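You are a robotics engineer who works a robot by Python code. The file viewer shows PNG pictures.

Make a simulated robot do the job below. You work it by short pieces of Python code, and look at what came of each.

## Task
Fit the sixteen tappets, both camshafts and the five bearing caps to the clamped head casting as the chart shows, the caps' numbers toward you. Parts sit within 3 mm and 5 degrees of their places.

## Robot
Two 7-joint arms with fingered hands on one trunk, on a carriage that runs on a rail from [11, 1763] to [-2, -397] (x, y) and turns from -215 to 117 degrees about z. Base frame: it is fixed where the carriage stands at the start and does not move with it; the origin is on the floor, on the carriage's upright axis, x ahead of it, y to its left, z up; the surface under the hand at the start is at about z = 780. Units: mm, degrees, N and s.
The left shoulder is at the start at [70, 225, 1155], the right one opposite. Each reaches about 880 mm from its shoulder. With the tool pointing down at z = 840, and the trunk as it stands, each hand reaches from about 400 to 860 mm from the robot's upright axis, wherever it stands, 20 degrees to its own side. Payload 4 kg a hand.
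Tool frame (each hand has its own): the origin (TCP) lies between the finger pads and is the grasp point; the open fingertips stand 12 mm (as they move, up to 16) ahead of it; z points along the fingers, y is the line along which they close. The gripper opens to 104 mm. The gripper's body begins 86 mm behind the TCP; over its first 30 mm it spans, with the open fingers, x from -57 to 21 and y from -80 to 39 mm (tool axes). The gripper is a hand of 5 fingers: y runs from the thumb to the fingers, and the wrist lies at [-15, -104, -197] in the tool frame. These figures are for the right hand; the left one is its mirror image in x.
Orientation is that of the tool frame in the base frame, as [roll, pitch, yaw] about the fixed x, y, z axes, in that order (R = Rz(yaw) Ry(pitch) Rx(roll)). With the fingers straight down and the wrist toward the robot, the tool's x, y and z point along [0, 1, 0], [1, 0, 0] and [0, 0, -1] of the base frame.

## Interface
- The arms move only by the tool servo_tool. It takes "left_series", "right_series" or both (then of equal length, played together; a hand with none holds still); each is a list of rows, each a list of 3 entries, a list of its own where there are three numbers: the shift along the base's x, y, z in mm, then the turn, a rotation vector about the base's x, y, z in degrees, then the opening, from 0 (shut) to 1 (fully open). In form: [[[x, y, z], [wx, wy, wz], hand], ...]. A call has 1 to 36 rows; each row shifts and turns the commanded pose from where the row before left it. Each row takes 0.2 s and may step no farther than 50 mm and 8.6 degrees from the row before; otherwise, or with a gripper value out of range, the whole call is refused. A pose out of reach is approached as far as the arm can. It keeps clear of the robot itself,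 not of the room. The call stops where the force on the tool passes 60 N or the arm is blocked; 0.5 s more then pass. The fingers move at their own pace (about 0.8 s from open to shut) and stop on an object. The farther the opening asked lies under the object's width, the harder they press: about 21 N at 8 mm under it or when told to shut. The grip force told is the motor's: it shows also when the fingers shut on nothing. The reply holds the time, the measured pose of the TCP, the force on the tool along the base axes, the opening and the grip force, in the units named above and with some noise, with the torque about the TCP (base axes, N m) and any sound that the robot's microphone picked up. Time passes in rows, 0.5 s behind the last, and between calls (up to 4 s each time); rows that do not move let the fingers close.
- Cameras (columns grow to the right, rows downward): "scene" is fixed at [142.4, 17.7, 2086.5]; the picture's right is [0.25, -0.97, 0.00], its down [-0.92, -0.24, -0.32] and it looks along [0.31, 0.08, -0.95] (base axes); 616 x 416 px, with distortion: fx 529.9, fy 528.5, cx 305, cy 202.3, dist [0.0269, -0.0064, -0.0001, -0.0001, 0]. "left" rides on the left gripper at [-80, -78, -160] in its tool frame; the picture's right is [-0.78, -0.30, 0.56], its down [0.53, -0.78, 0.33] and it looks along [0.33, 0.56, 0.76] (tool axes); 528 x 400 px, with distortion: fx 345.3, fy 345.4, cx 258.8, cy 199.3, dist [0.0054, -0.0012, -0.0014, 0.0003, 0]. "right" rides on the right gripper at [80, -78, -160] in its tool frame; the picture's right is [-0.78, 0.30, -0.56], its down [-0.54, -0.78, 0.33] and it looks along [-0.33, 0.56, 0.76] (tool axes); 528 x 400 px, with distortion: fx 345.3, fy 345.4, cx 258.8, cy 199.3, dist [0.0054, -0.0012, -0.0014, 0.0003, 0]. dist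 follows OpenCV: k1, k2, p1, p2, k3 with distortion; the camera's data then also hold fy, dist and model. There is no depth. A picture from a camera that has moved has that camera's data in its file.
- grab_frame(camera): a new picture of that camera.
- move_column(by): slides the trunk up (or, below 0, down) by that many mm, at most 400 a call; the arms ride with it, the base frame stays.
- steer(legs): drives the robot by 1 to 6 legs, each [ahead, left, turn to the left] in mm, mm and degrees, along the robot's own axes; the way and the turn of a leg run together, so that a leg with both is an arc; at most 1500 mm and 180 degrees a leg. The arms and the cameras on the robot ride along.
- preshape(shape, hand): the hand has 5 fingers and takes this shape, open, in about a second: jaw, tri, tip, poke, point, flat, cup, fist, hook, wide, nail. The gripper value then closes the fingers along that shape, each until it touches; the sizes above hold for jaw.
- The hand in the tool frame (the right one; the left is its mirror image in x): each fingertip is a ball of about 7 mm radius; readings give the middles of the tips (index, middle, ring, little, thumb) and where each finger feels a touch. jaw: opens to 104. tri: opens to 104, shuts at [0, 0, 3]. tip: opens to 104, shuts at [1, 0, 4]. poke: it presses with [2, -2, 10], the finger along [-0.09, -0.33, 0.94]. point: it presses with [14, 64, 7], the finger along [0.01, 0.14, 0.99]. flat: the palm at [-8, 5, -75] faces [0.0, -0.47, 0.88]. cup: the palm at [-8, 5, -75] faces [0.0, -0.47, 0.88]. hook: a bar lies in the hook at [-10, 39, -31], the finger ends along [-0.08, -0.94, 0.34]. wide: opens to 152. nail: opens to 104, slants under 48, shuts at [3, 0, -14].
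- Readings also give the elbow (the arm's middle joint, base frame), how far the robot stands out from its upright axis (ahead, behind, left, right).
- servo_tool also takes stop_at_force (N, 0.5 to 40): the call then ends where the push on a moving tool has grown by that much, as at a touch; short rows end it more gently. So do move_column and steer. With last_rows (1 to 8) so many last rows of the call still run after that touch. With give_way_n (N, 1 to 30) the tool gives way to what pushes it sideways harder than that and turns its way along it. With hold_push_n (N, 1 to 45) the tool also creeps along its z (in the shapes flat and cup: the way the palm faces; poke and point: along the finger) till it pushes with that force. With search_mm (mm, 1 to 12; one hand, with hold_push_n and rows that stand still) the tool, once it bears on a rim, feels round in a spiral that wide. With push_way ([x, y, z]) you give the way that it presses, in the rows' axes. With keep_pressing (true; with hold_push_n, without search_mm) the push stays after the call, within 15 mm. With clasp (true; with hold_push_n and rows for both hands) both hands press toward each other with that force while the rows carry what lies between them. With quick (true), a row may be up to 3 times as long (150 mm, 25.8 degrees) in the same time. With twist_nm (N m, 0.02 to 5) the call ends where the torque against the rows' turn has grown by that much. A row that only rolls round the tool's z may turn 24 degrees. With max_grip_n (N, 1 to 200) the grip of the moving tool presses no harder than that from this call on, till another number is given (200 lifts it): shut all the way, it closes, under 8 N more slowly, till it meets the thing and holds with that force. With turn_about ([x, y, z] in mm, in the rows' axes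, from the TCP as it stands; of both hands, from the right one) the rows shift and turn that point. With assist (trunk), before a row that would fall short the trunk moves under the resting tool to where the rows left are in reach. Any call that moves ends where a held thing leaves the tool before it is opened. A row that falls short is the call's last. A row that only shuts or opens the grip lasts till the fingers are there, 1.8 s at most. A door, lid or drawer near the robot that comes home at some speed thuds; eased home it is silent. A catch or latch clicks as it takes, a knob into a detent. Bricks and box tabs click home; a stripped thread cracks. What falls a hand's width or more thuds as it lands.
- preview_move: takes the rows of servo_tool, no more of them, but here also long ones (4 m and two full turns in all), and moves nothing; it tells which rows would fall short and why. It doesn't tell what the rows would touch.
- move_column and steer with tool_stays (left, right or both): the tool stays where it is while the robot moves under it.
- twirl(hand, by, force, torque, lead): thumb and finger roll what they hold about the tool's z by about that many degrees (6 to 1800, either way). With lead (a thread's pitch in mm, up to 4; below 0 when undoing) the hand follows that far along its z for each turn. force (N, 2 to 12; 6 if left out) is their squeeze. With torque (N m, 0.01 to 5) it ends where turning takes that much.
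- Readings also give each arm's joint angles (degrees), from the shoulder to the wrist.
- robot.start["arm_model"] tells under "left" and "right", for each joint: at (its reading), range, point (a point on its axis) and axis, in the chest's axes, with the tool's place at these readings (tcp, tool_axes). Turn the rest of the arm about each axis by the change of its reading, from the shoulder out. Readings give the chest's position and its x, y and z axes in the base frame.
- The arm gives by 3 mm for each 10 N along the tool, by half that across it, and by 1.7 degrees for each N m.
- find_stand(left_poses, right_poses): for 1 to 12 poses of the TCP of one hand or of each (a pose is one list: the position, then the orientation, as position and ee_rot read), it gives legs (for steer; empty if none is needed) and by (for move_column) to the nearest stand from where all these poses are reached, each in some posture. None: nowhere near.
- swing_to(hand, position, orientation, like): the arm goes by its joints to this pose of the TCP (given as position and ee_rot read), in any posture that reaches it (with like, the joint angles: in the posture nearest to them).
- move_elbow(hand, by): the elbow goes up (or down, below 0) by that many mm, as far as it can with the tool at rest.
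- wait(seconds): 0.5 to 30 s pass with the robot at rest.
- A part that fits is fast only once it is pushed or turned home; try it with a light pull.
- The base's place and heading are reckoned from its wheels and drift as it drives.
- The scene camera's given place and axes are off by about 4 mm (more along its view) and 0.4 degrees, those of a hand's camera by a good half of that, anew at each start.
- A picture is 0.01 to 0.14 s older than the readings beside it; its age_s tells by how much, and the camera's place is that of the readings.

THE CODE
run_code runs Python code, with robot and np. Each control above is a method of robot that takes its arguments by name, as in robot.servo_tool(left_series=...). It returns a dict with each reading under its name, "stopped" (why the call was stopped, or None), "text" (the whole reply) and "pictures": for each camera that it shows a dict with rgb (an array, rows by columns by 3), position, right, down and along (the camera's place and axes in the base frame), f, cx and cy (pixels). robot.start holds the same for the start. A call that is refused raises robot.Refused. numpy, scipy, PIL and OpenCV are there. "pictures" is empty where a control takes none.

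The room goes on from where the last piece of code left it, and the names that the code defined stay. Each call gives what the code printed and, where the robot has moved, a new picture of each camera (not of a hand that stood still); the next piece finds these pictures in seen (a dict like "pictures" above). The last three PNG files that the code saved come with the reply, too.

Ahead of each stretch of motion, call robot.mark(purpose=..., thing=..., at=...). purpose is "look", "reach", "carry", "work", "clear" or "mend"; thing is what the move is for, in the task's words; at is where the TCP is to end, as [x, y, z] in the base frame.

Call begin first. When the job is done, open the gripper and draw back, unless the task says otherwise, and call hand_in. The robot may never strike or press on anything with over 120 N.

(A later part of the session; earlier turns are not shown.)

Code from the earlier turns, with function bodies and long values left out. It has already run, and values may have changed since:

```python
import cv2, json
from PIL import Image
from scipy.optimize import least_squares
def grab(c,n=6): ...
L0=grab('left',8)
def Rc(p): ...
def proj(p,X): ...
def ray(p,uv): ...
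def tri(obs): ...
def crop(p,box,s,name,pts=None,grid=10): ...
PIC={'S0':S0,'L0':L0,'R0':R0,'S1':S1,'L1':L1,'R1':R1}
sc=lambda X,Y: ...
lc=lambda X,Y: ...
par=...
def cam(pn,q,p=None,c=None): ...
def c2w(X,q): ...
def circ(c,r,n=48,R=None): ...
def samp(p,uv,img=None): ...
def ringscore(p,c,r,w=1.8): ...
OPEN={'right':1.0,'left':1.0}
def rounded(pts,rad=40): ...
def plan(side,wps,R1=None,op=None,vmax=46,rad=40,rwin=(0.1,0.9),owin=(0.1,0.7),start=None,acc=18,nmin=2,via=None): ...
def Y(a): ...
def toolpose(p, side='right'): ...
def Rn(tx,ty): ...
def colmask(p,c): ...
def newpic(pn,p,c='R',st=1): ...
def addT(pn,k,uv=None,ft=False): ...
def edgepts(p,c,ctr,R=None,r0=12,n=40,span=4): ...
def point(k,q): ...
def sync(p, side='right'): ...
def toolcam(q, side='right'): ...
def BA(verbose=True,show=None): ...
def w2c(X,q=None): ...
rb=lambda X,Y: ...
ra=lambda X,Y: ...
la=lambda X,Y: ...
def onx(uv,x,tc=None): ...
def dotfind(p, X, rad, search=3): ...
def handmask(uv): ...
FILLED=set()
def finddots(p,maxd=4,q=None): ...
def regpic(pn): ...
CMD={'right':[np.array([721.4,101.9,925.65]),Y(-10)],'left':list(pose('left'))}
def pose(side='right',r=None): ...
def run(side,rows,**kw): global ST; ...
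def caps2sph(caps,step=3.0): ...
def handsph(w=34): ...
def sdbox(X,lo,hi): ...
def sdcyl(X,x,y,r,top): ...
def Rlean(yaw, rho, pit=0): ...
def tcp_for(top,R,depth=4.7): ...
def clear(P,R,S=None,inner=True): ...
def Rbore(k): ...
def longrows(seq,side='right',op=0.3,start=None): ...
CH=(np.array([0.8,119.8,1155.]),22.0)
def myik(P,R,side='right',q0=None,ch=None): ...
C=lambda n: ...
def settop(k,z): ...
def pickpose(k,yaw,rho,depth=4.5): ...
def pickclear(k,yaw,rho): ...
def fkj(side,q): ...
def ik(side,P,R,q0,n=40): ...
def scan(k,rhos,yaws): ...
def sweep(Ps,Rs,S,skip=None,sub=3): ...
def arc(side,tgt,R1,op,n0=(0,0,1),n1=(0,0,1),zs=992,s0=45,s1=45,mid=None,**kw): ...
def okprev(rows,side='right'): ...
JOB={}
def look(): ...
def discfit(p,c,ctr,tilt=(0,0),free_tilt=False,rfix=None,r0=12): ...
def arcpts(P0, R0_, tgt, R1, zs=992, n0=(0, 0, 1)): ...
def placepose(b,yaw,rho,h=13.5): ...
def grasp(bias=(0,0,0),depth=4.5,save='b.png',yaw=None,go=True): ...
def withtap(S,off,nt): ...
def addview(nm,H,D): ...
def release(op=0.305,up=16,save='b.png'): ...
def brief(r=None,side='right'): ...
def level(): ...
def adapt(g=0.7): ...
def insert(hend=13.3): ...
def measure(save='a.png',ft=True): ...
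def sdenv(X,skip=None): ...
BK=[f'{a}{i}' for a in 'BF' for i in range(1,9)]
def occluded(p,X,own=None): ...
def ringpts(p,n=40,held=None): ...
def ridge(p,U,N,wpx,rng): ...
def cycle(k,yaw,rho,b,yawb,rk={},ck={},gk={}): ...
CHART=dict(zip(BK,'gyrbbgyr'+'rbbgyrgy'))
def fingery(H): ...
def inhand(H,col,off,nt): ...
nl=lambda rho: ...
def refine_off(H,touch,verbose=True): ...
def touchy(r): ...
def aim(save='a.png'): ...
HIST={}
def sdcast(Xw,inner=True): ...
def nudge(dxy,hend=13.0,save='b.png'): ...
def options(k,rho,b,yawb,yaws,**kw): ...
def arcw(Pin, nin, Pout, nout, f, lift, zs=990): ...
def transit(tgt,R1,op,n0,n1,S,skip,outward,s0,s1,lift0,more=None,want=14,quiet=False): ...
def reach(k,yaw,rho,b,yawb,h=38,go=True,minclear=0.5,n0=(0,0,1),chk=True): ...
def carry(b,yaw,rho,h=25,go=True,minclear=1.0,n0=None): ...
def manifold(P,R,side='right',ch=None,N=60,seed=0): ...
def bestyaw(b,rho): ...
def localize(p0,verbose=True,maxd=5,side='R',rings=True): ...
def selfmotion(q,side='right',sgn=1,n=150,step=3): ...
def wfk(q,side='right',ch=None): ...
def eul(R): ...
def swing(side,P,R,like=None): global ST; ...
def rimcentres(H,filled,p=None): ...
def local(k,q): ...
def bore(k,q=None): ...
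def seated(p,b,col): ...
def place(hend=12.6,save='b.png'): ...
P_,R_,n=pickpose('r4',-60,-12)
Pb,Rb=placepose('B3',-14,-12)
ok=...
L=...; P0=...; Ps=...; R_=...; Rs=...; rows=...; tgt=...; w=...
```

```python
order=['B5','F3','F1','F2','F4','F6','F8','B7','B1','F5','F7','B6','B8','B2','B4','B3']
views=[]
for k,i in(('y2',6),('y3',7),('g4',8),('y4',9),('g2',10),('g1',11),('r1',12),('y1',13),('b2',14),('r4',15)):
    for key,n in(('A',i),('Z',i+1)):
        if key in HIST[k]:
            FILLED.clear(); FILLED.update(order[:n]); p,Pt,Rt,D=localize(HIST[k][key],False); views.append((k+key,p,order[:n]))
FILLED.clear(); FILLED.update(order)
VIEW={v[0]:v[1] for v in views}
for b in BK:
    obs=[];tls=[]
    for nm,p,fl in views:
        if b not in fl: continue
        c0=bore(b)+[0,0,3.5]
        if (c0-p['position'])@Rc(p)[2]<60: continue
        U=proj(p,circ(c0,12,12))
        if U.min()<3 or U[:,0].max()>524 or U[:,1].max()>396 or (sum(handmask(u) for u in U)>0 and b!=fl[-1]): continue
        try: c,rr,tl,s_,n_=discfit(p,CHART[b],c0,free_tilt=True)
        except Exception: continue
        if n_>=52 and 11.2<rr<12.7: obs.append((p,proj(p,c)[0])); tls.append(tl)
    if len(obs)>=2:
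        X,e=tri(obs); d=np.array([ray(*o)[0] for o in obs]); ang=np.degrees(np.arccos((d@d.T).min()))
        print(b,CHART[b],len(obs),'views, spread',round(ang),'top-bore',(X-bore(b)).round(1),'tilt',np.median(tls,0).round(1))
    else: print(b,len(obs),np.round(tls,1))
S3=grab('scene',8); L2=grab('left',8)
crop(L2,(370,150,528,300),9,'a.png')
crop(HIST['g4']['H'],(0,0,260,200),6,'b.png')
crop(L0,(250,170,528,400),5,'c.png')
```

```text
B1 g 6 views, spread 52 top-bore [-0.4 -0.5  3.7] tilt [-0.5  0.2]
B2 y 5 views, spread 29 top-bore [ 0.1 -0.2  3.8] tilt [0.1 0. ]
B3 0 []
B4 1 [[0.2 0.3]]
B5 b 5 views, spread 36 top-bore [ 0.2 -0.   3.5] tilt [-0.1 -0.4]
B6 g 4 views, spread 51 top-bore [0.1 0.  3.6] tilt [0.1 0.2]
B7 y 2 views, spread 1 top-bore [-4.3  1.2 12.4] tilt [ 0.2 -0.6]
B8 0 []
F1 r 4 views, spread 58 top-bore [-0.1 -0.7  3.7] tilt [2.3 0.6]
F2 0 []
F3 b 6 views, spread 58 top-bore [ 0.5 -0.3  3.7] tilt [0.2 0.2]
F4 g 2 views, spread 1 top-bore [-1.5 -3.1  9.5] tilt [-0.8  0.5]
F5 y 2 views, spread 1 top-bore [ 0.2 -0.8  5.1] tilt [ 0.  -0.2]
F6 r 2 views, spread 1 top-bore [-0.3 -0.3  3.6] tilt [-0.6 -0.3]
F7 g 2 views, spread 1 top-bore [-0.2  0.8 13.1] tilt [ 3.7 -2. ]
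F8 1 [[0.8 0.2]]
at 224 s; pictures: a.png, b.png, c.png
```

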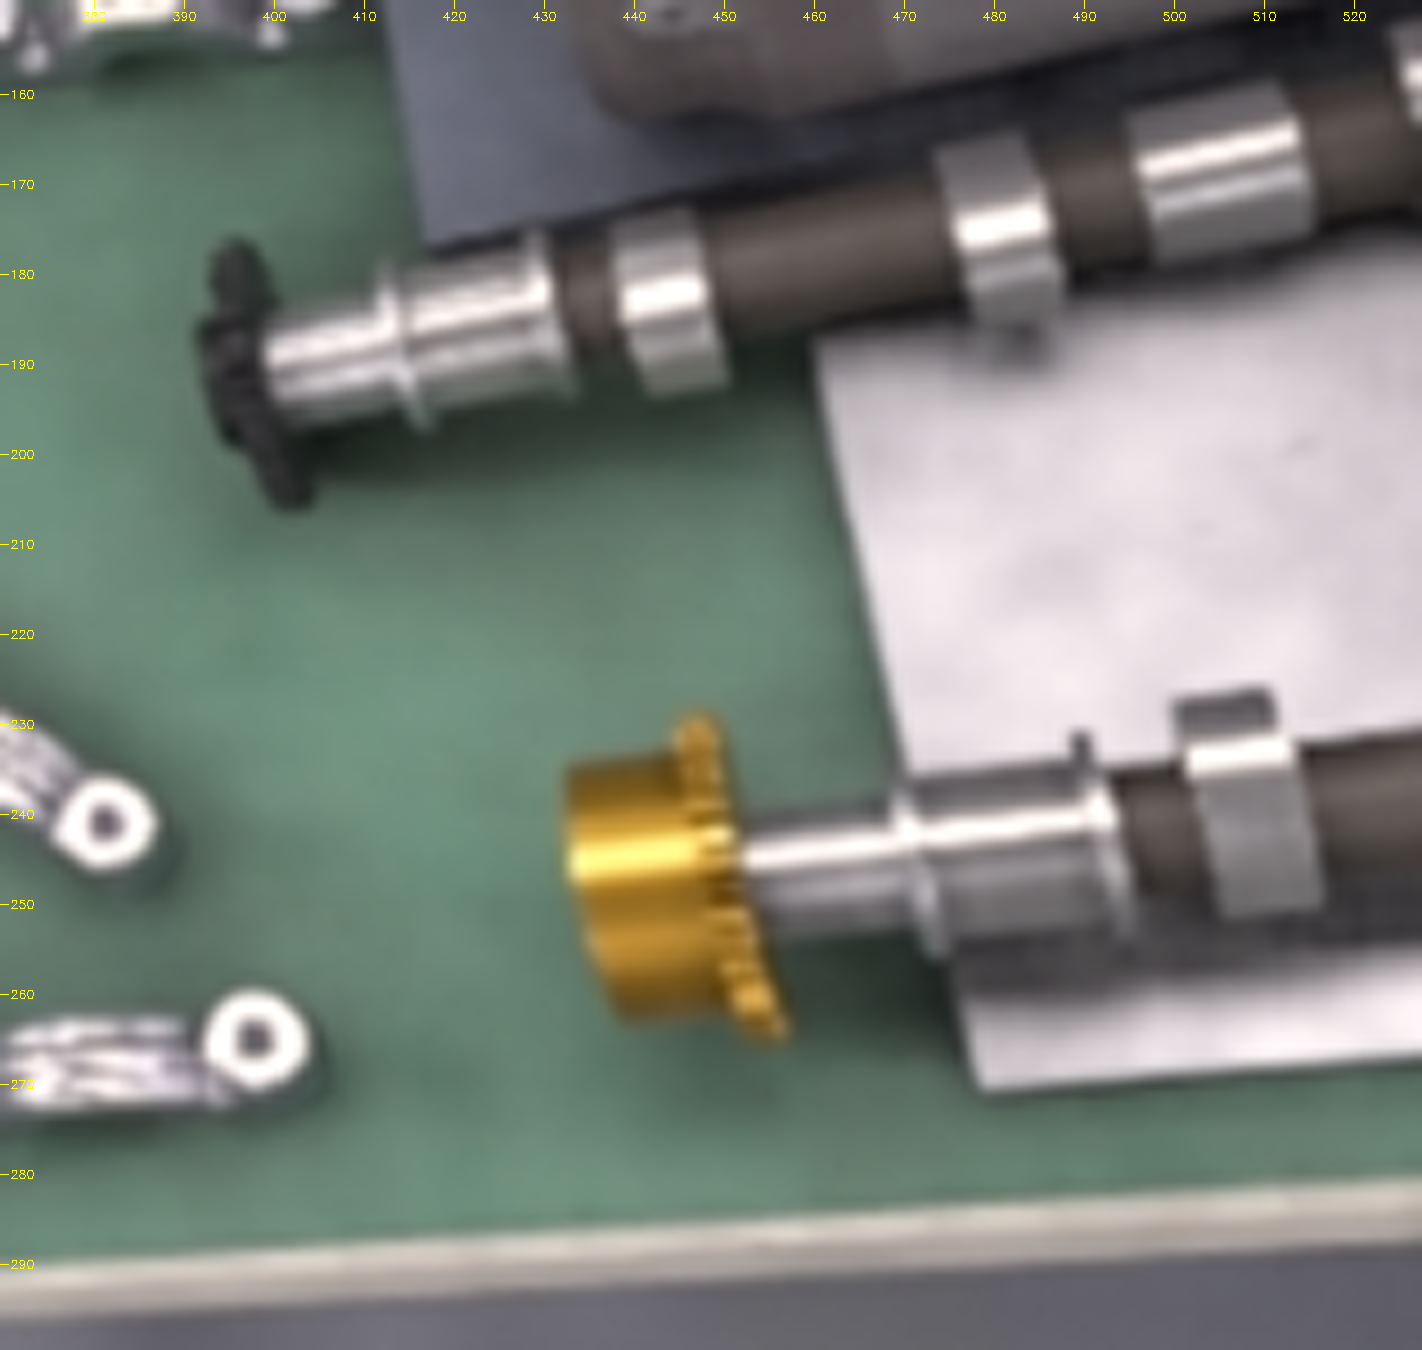

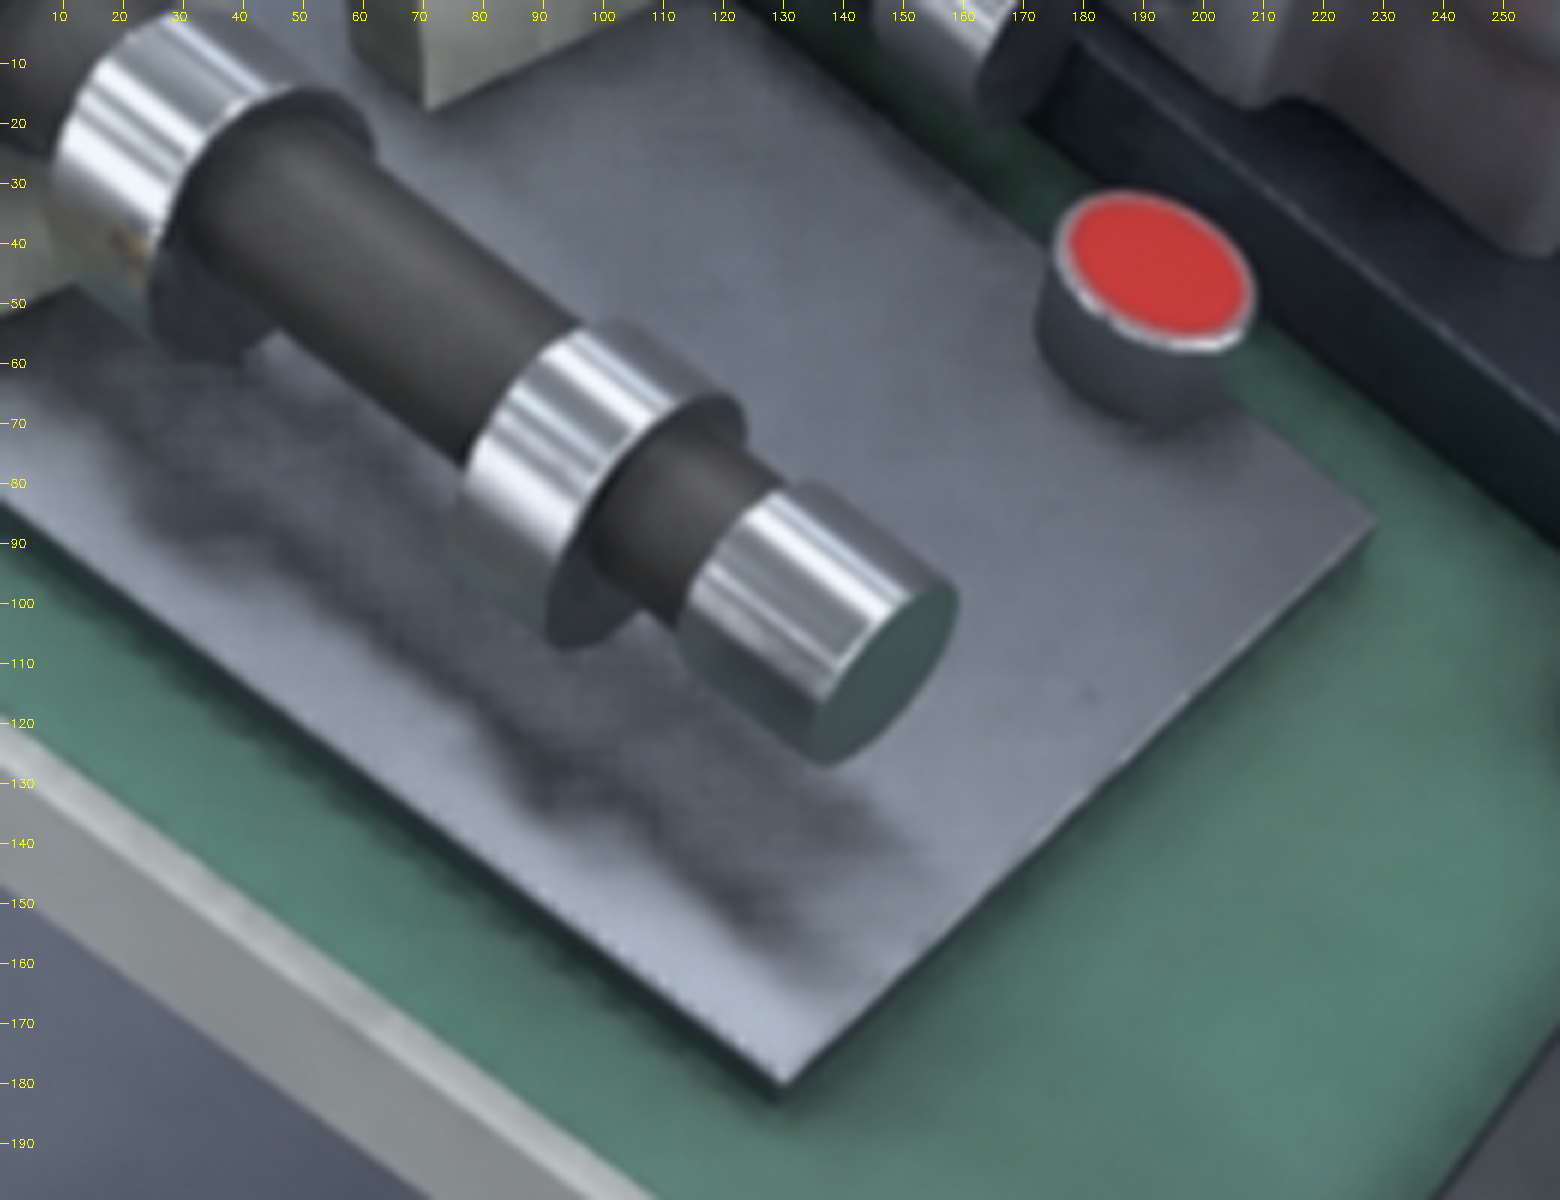

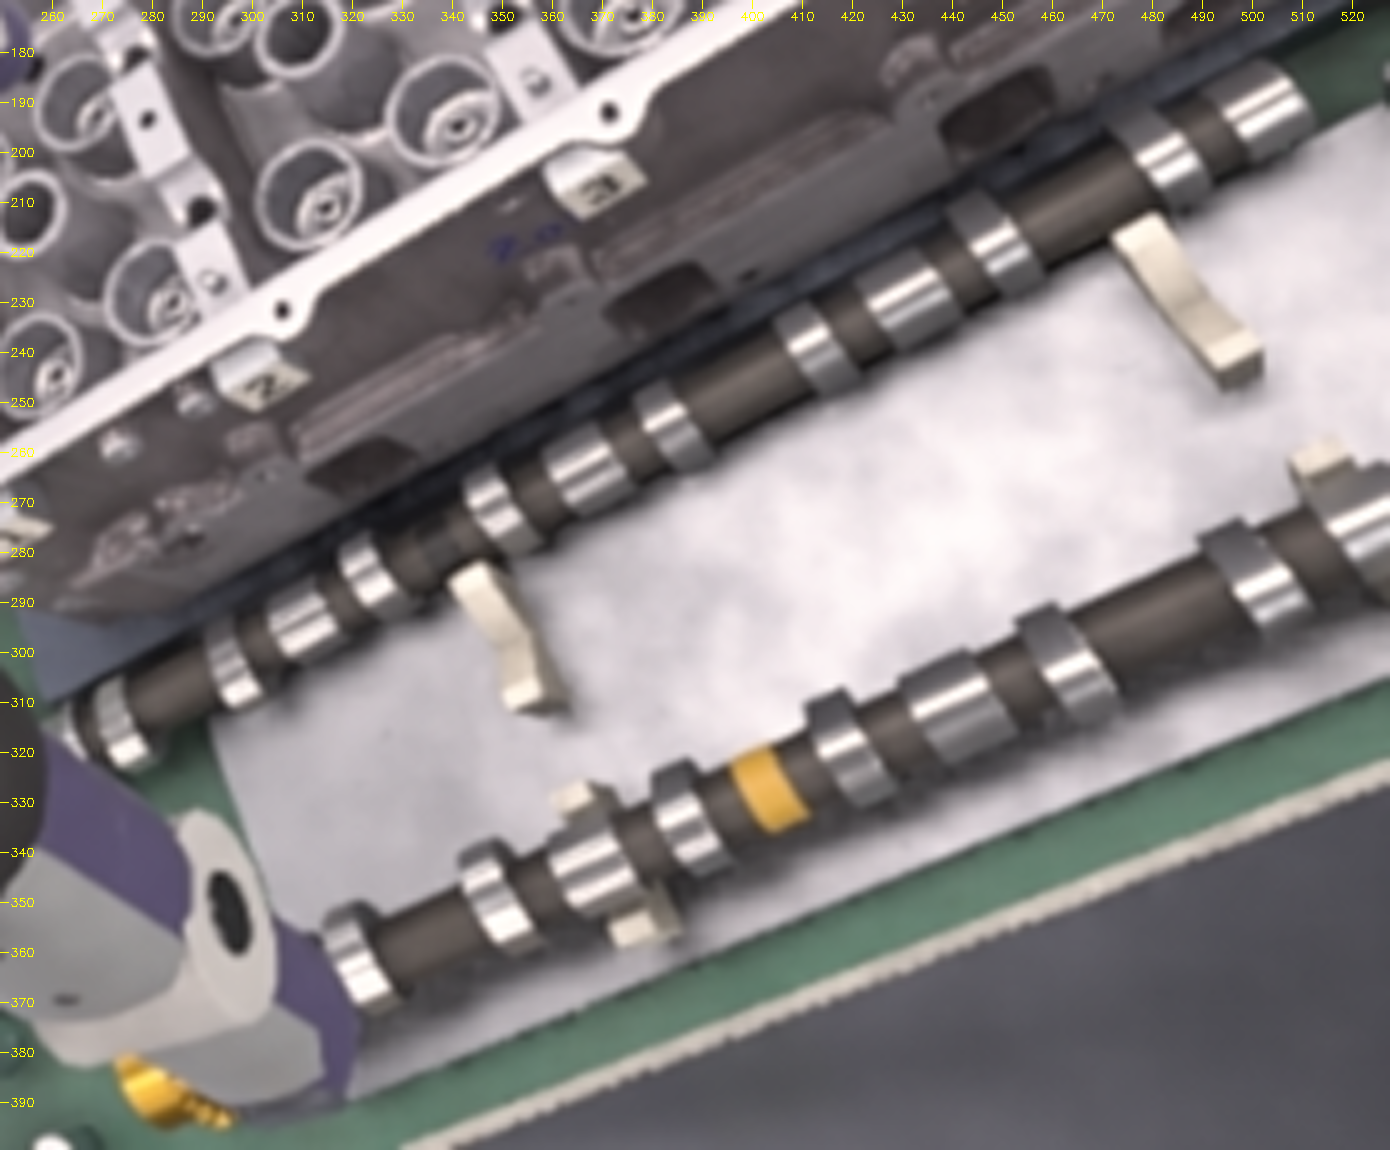

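```python
newpic('S3',S3,'S')
GV={'S3':cam('S3',par),'S2':cam('S2',par),'L0':cam('L0',par),'L1':cam('L1',par),'g4H':cam(None,par,HIST['g4']['H'],'R'),'y3H':cam(None,par,HIST['y3']['H'],'R'),'r4H':cam(None,par,HIST['r4']['H'],'R'),'A1':cam('A1',par),'A2':cam('A2',par),'A4':cam('A4',par),'A5':cam('A5',par),'R1':cam('R1',par),'H8':cam('H8',par)}
def axpt(ax,y): y=np.asarray(y,float); return np.stack([ax[0]+ax[2]*(y-150)/1000,y,ax[1]+ax[3]*(y-150)/1000],-1)
def strip(p,ax,y0,y1,s=3,h=34):
    ys=np.arange(y1,y0,-1/s); A=axpt(ax,ys); u=np.array([ax[2]/1000,1,ax[3]/1000]); u/=np.linalg.norm(u)
    n=np.cross(u,p['position']-A[0]); n/=np.linalg.norm(n); n*=np.sign(n[0])
    vs=np.arange(h,-h,-1/s); X=A[None]+vs[:,None,None]*n; Xf=X.reshape(-1,3)
    U=proj(p,Xf); U[((Xf-p['position'])@Rc(p)[2])<40]=-9; U=np.clip(U,-9,2000).reshape(len(vs),len(ys),2).astype(np.float32)
    return cv2.remap(p['rgb'],U[...,0],U[...,1],cv2.INTER_CUBIC)
def strips(names,ax,y0,y1,fn,s=3,marks=(),V=None,h=34):
    ims=[]
    for nm in names:
        im=np.ascontiguousarray(strip((V or GV)[nm],ax,y0,y1,s,h)); H_=im.shape[0]
        for y in range(int(np.ceil(y0/10))*10,int(y1),10):
            X=int((y1-y)*s); cv2.line(im,(X,0),(X,6 if y%50 else 14),(255,255,0),1)
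            if y%50==0 or s>4: cv2.putText(im,str(y),(X-12,26),0,.45,(255,255,0),1)
        for v in(-11,11):
            for X in range(0,im.shape[1],12): im[int((h-v)*s),X:X+2]=(255,0,255)
        for y in marks:
            X=int((y1-y)*s); cv2.line(im,(X,H_-25),(X,H_),(0,255,255),1)
        cv2.putText(im,nm,(3,H_-6),0,.5,(0,255,0),1); ims.append(im)
    Image.fromarray(np.concatenate(ims)).save(fn)
AXG=[451,816,0,0]; AXB=[558,803,0,0]
strips(['S2','L0','L1','g4H','y3H','r4H'],AXG,-100,430,'a.png')
strips(['S2','L0','L1','A1','A2','A4','A5','r4H'],AXB,-40,490,'b.png')
```

```text
at 224 s; pictures: a.png, b.png
```

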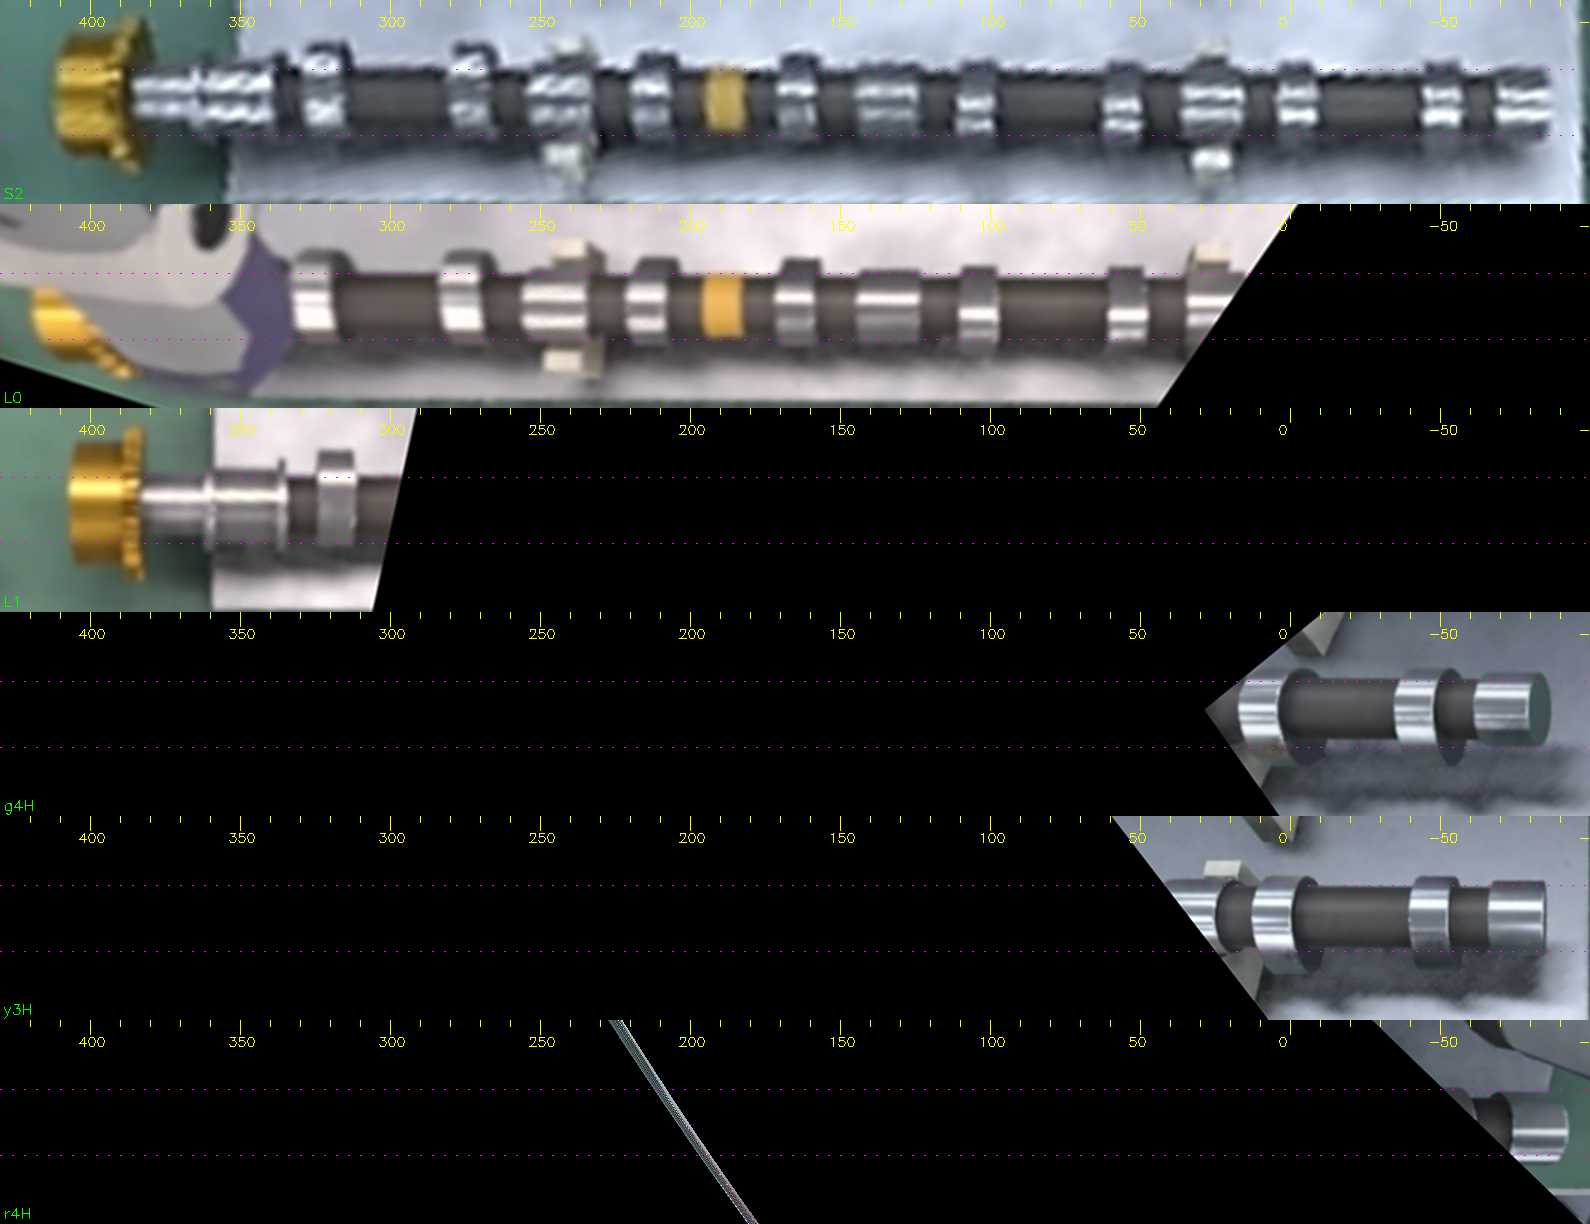

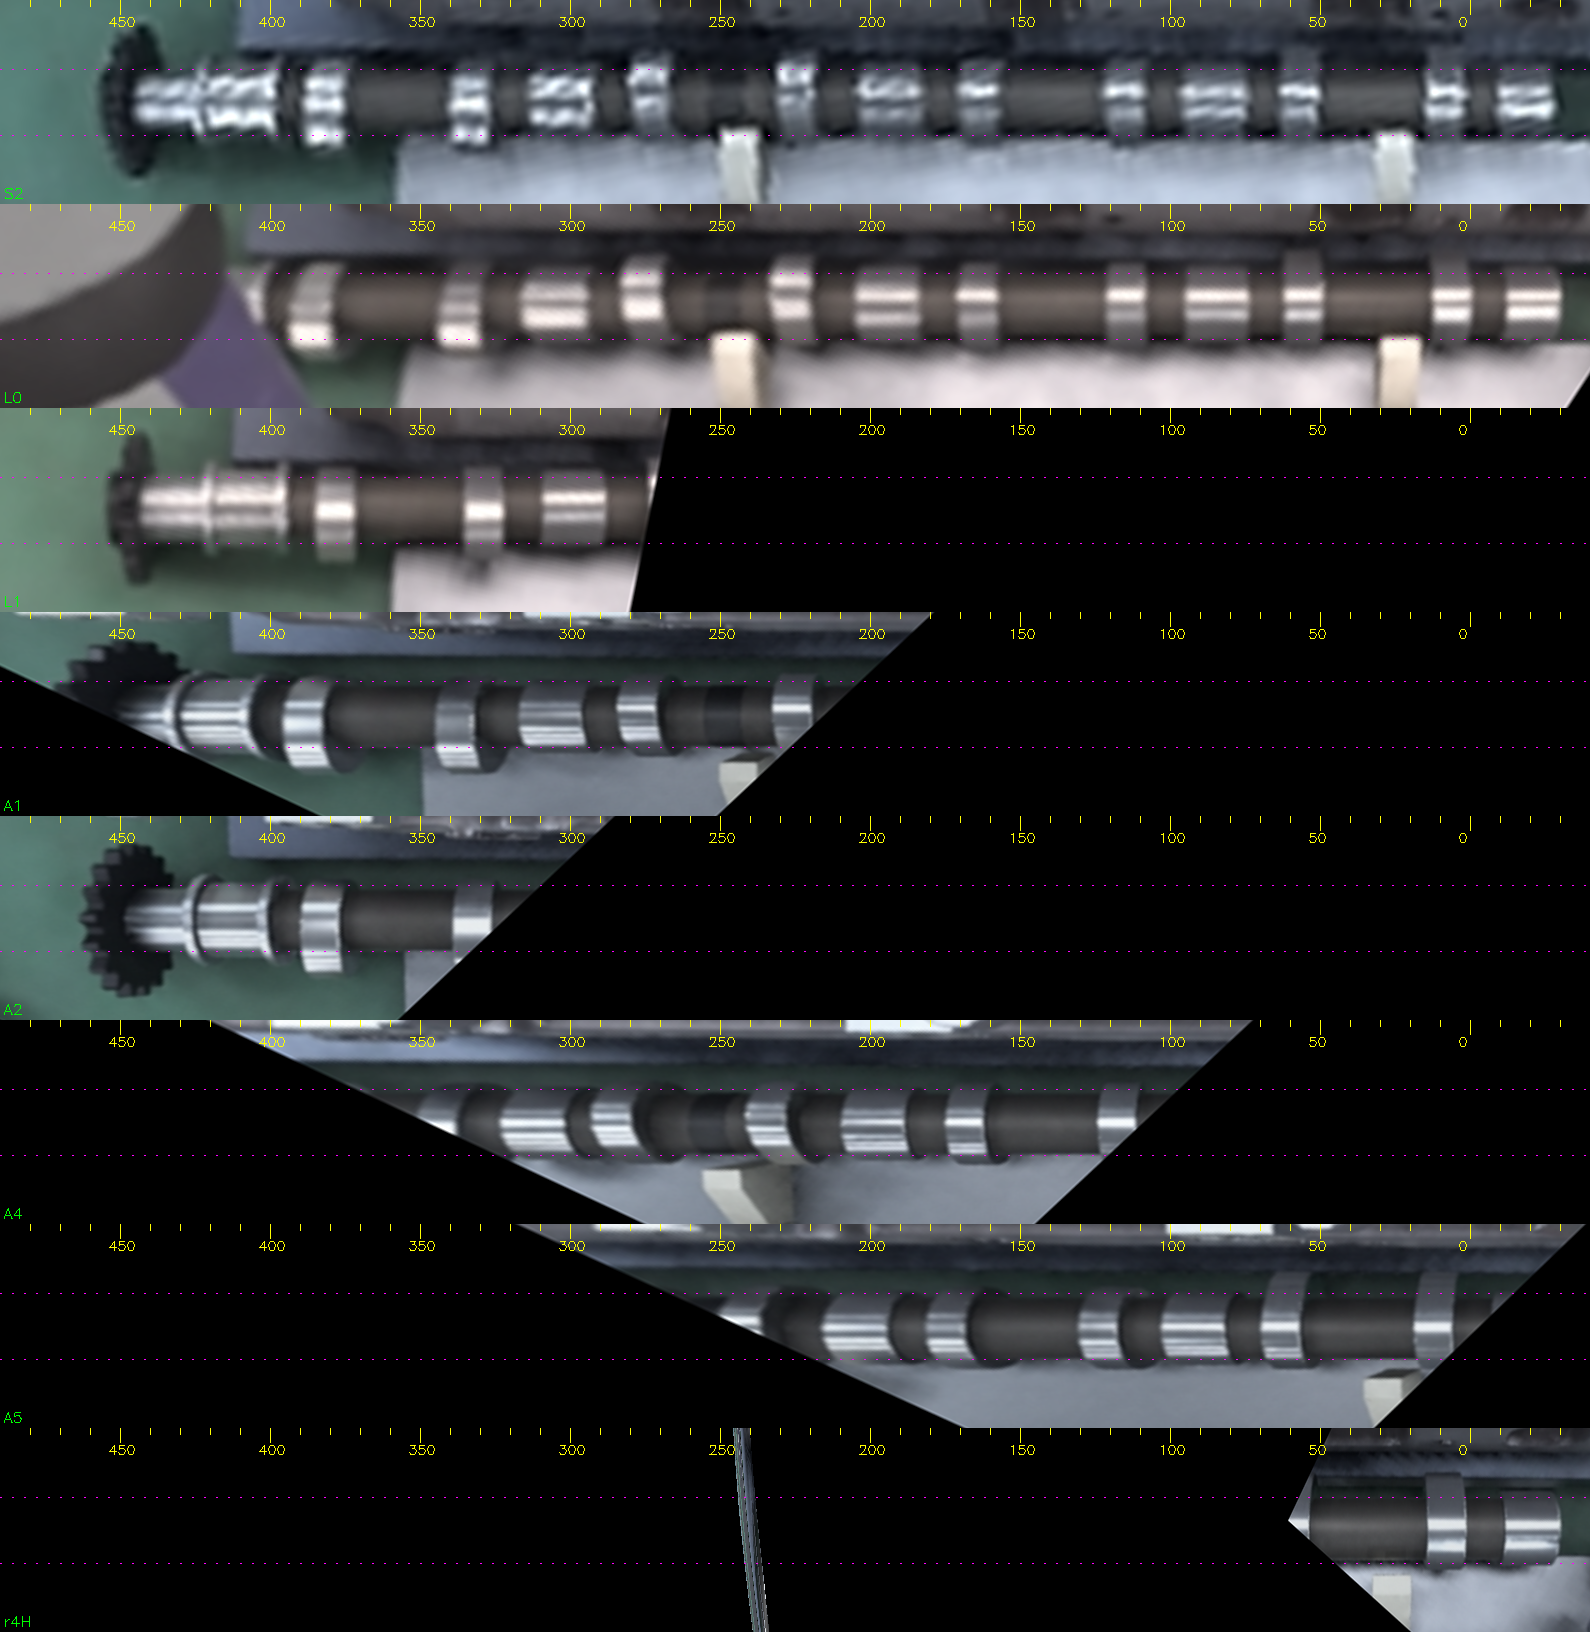

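```python
def edgesat(p,ax,yc,r=10,half=7,rng=3.0):
    # silhouette edge offsets (mm) at a plain section
    ys=np.linspace(yc-half,yc+half,9); A=axpt(ax,ys); u=np.array([ax[2]/1000,1,ax[3]/1000]); u/=np.linalg.norm(u)
    n=np.cross(u,p['position']-A[4]); n/=np.linalg.norm(n); n*=np.sign(n[0]); out=[]
    if (A[4]-p['position'])@Rc(p)[2]<60: return out
    for sg in(1,-1):
        vs=sg*r+np.arange(-rng,rng+.01,.1); X=A[None]+vs[:,None,None]*n; U=proj(p,X.reshape(-1,3)); H_,W_=p['rgb'].shape[:2]
        if U.min()<2 or U[:,0].max()>W_-3 or U[:,1].max()>H_-3: continue
        V=np.stack([samp(p,U,p['rgb'][...,c].astype(float)).reshape(len(vs),-1).mean(1) for c in range(3)],1)
        V=(V/255)**2.2*255/((V/255)**2.2).mean()**.55
        mmpx=np.linalg.norm(A[4]-p['position'])/p['f']; k=max(int(mmpx*6),3)
        g=np.linalg.norm(V[2*k:]-V[:-2*k],axis=1)
        if len(g)<5: continue
        i=g.argmax()
        if 0<i<len(g)-1 and g[i]>6: w=np.clip(g-.75*g[i],0,None); v=(w*vs[k:-k]).sum()/w.sum(); out.append((A[4]+v*n,sg,n,mmpx))
    return out
def fitaxis(ax,secs,V,r0=10,pr=None,verbose=True):
    ax=np.array(ax,float); r=r0
    for it in range(3):
        E=[(nm,yc)+e for nm,ys in secs.items() for yc in ys for e in edgesat(V[nm],ax,yc,r)]
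        def f(x):
            res=[]
            for nm,yc,X,sg,n,mmpx in E:
                o=V[nm]['position']; u=np.array([x[2]/1000,1,x[3]/1000]); m=np.cross(u,X-o); m/=np.linalg.norm(m); m*=np.sign(m@n)
                res.append((((X-axpt(x,150))@m)-sg*x[4])/np.hypot(.35,.3*mmpx))
            return np.r_[res,(x[4]-r0)/.3,[] if pr is None else (x[:4]-pr[0])/pr[1]]
        s=least_squares(f,np.r_[ax,r],loss='soft_l1'); ax,r=s.x[:4],s.x[4]
    if verbose: print('axis',ax.round(2),'r',round(r,2),'sd',np.sqrt(np.diag(np.linalg.inv(s.jac.T@s.jac))).round(2),len(E),'edges rms',np.sqrt((s.fun**2).mean()).round(2))
    return ax
AXG=fitaxis([451,813,0,0],{'L0':[295,80,188],'L1':[305],'g4H':[-23],'y3H':[-23],'S2':[295,80,-23]},GV)
AXB=fitaxis(AXB,{'L0':[355,140],'L1':[353],'A1':[355],'A2':[354],'A4':[140],'A5':[140,33],'r4H':[33],'S2':[355,140]},GV)
strips(['L1','S2','g4H','y3H','r4H'],AXG,-100,430,'a.png')
crop(HIST['r4']['H'],(0,0,340,400),4,'b.png',grid=20)
crop(PIC['A2'],(20,170,260,400),6,'c.png')
```

```text
axis [450.7  821.58   7.58   2.16] r 10.08 sd [ 0.77  4.36  5.38 25.77  0.17] 12 edges rms 0.41
axis [557.06 798.95   2.11  12.59] r 10.32 sd [ 0.21  2.31  1.38 12.73  0.16] 14 edges rms 1.31
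at 224 s; pictures: a.png, b.png, c.png
```

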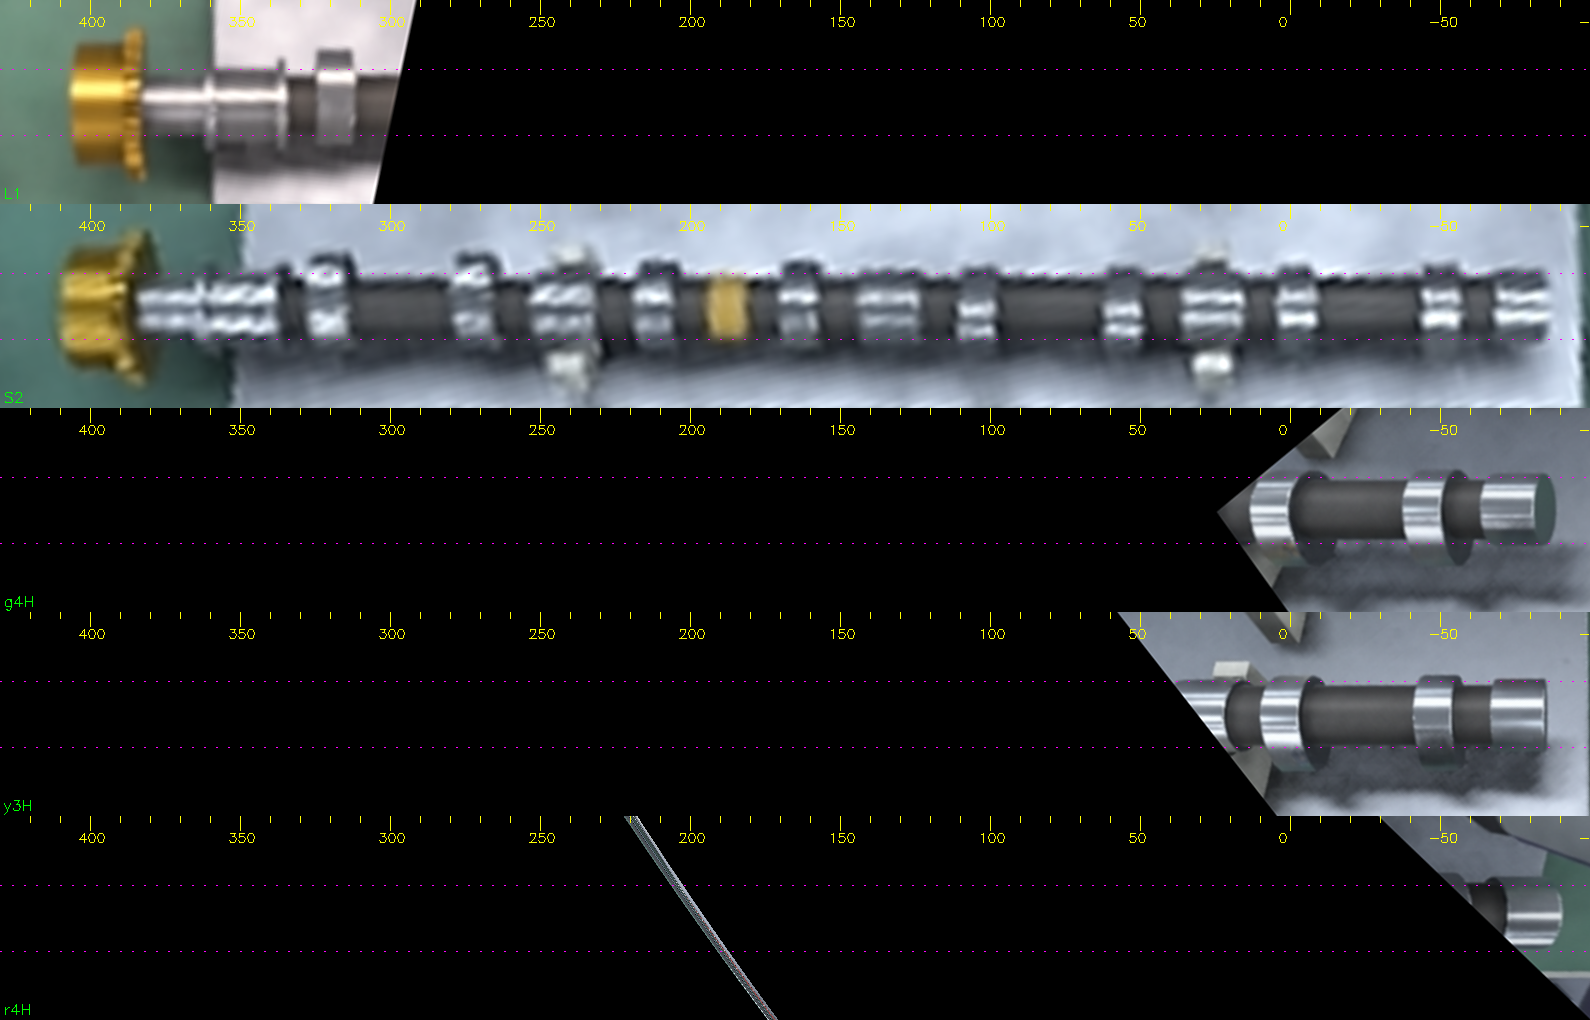

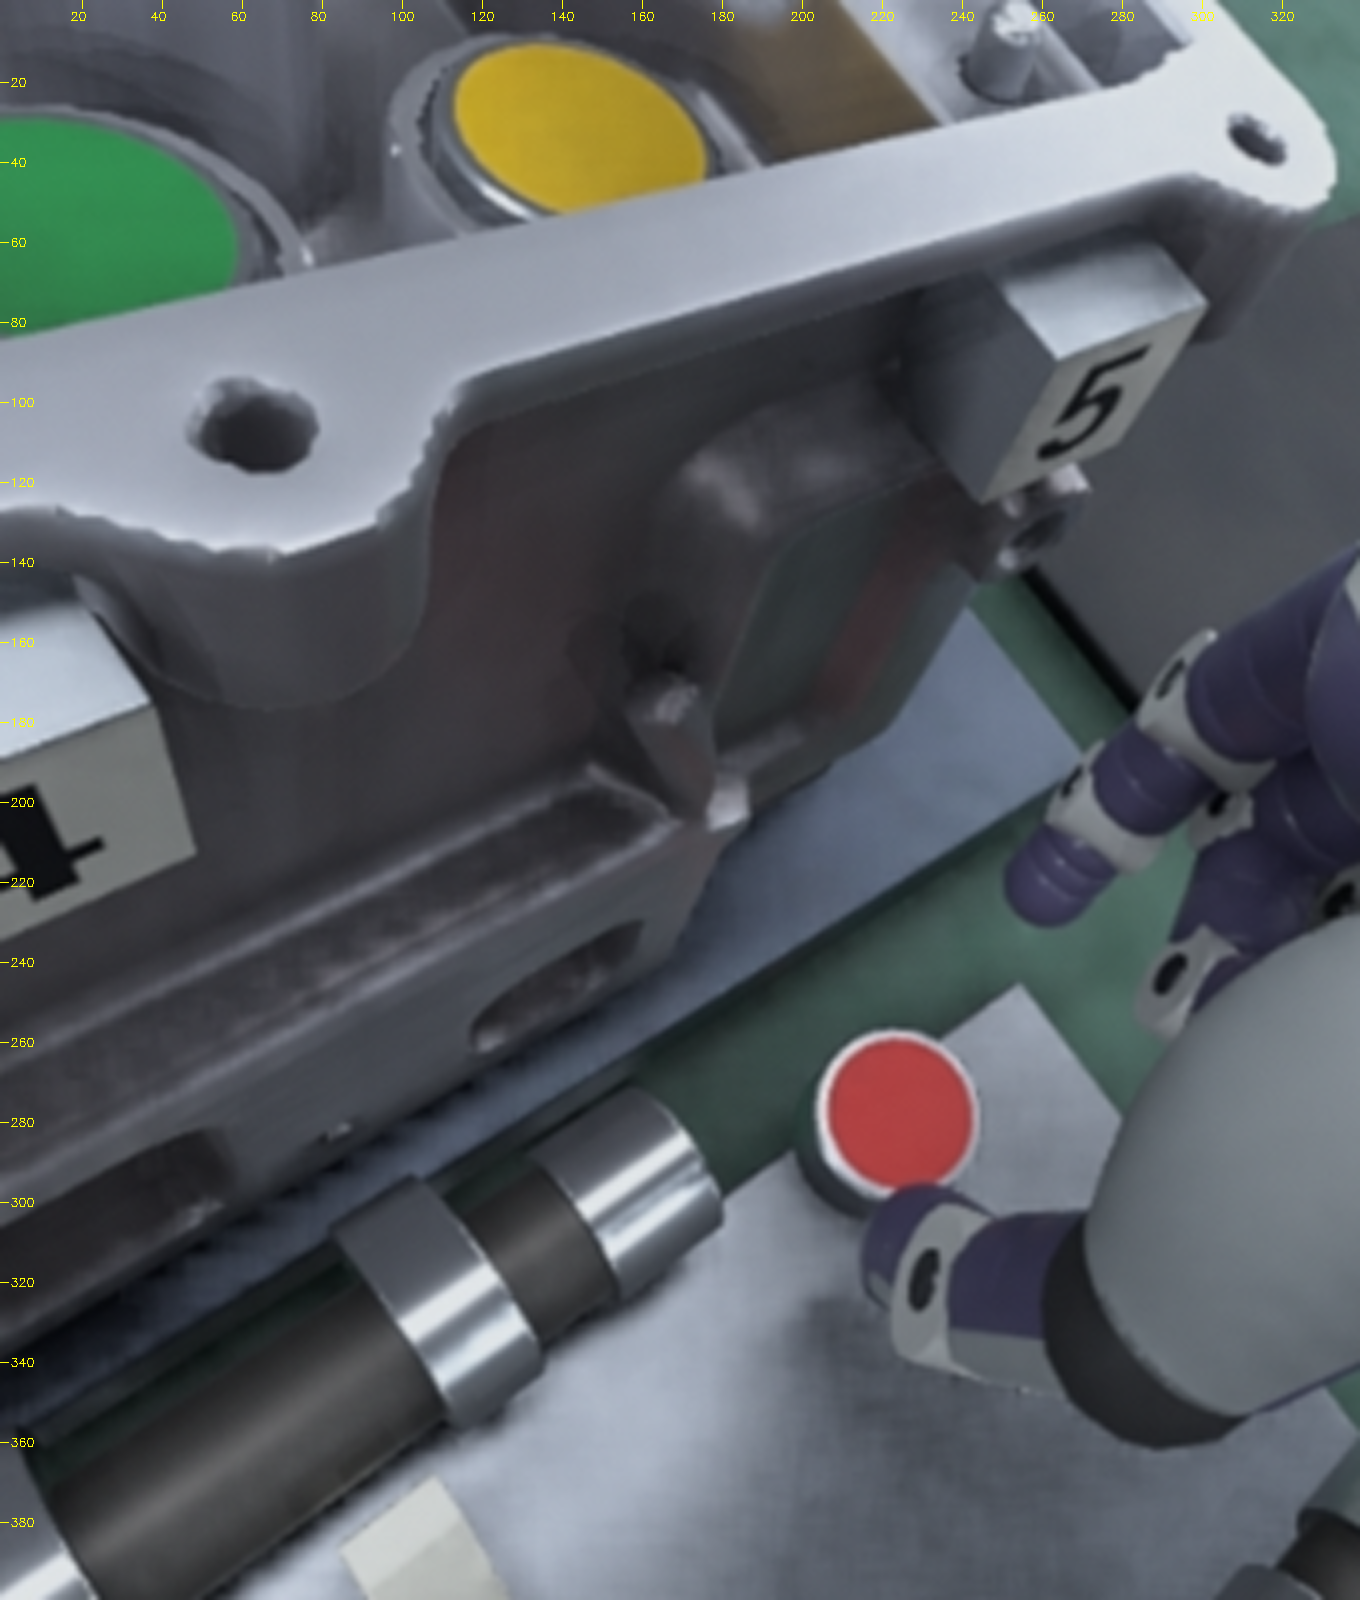

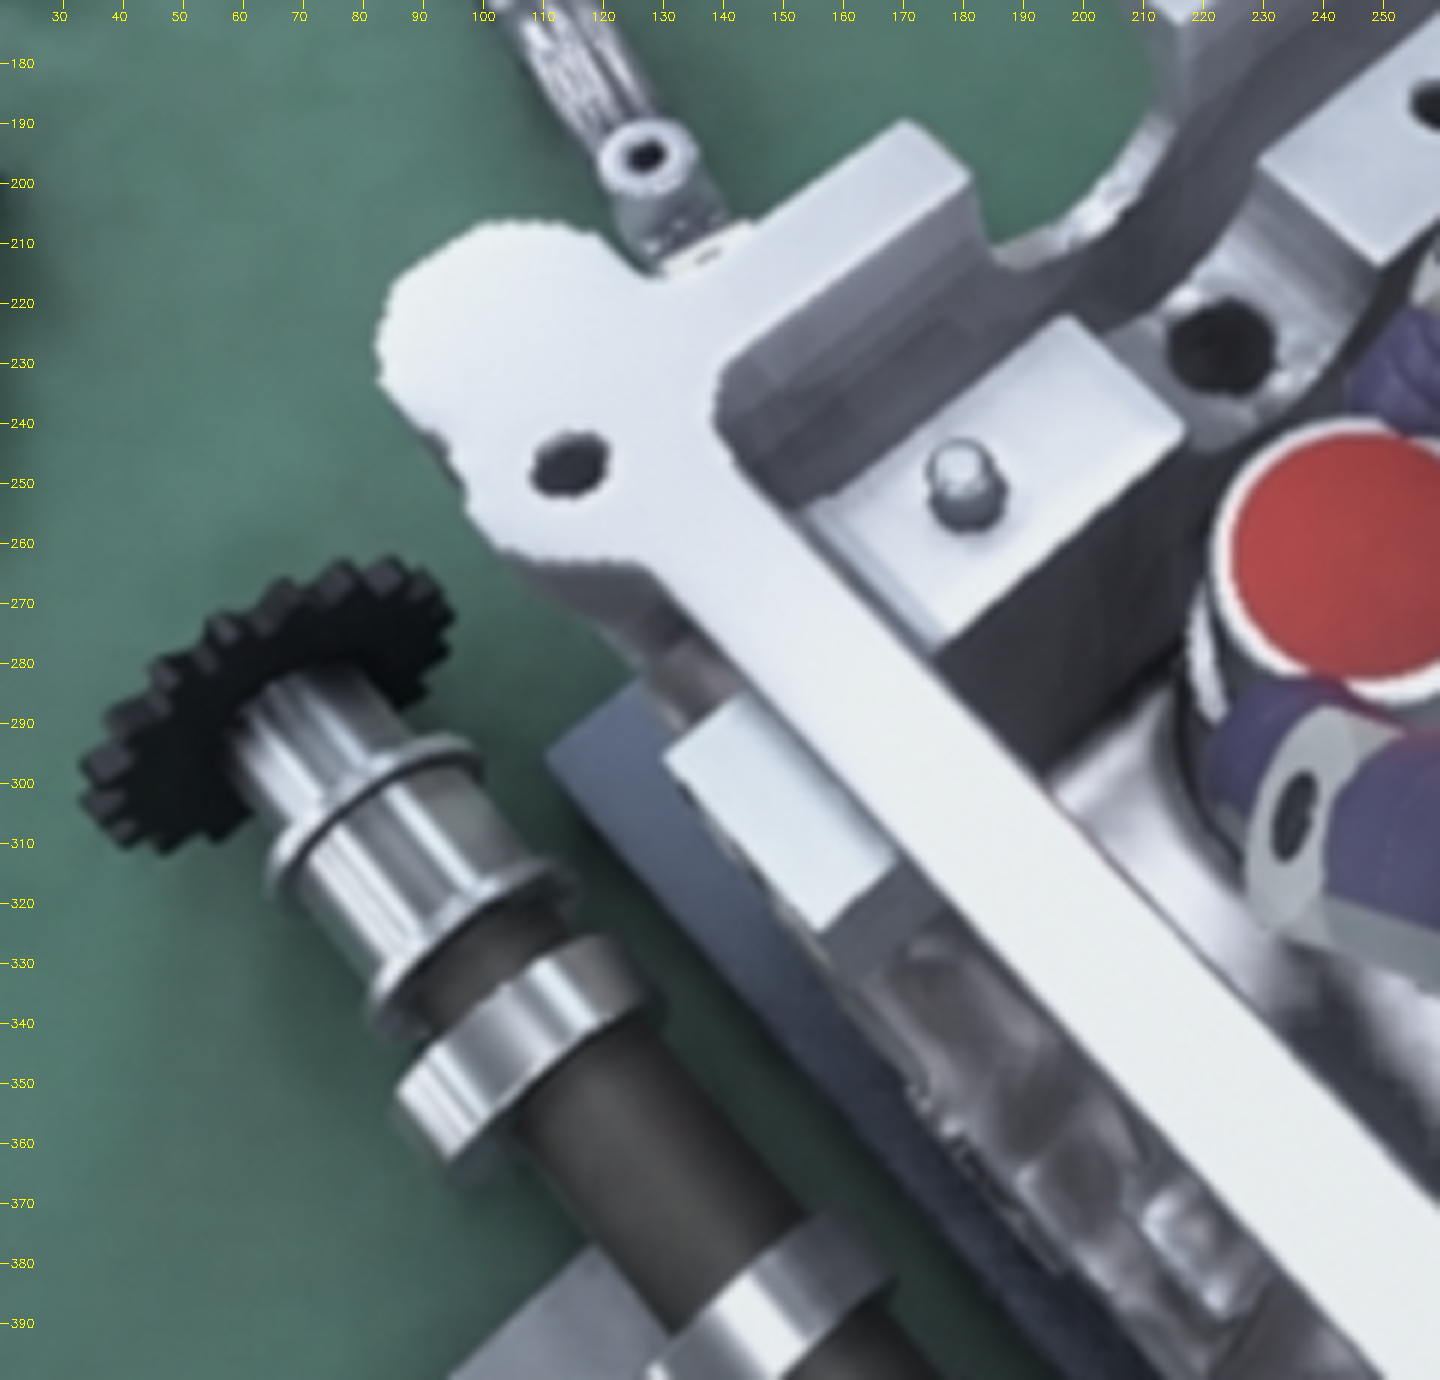

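```python
import inspect, time
S4=grab('scene',4)
print(S4.keys())
from PIL import Image
Image.fromarray(S4['rgb'].astype(np.uint8)).resize((1232,832),Image.LANCZOS).save('s4.png')
print(CMD, OPEN, CH)
```

```text
dict_keys(['position', 'right', 'down', 'along', 'f', 'cx', 'cy', 'fy', 'dist', 'model', 'age_s', 'rgb'])
{'right': [array([722.08488713, 208.82816521, 933.85308702]), array([[ 2.36632255e-01,  9.70295792e-01,  5.03115548e-02],
       [ 9.49101554e-01, -2.41921632e-01,  2.01693242e-01],
       [ 2.07873557e-01,  2.36483354e-05, -9.78155705e-01]])], 'left': [array([ 363.9,  450. , 1198.2]), array([[-3.74606023e-01,  9.27183855e-01,  6.53811514e-04],
       [ 9.27182442e-01,  3.74606593e-01, -1.61824028e-03],
       [-1.74532837e-03,  1.22514845e-16, -9.99998477e-01]])]} {'right': 0.305, 'left': 1.0} (array([8.000e-01, 1.198e+02, 1.155e+03]), 22.0)
at 224 s; pictures: s4.png
```

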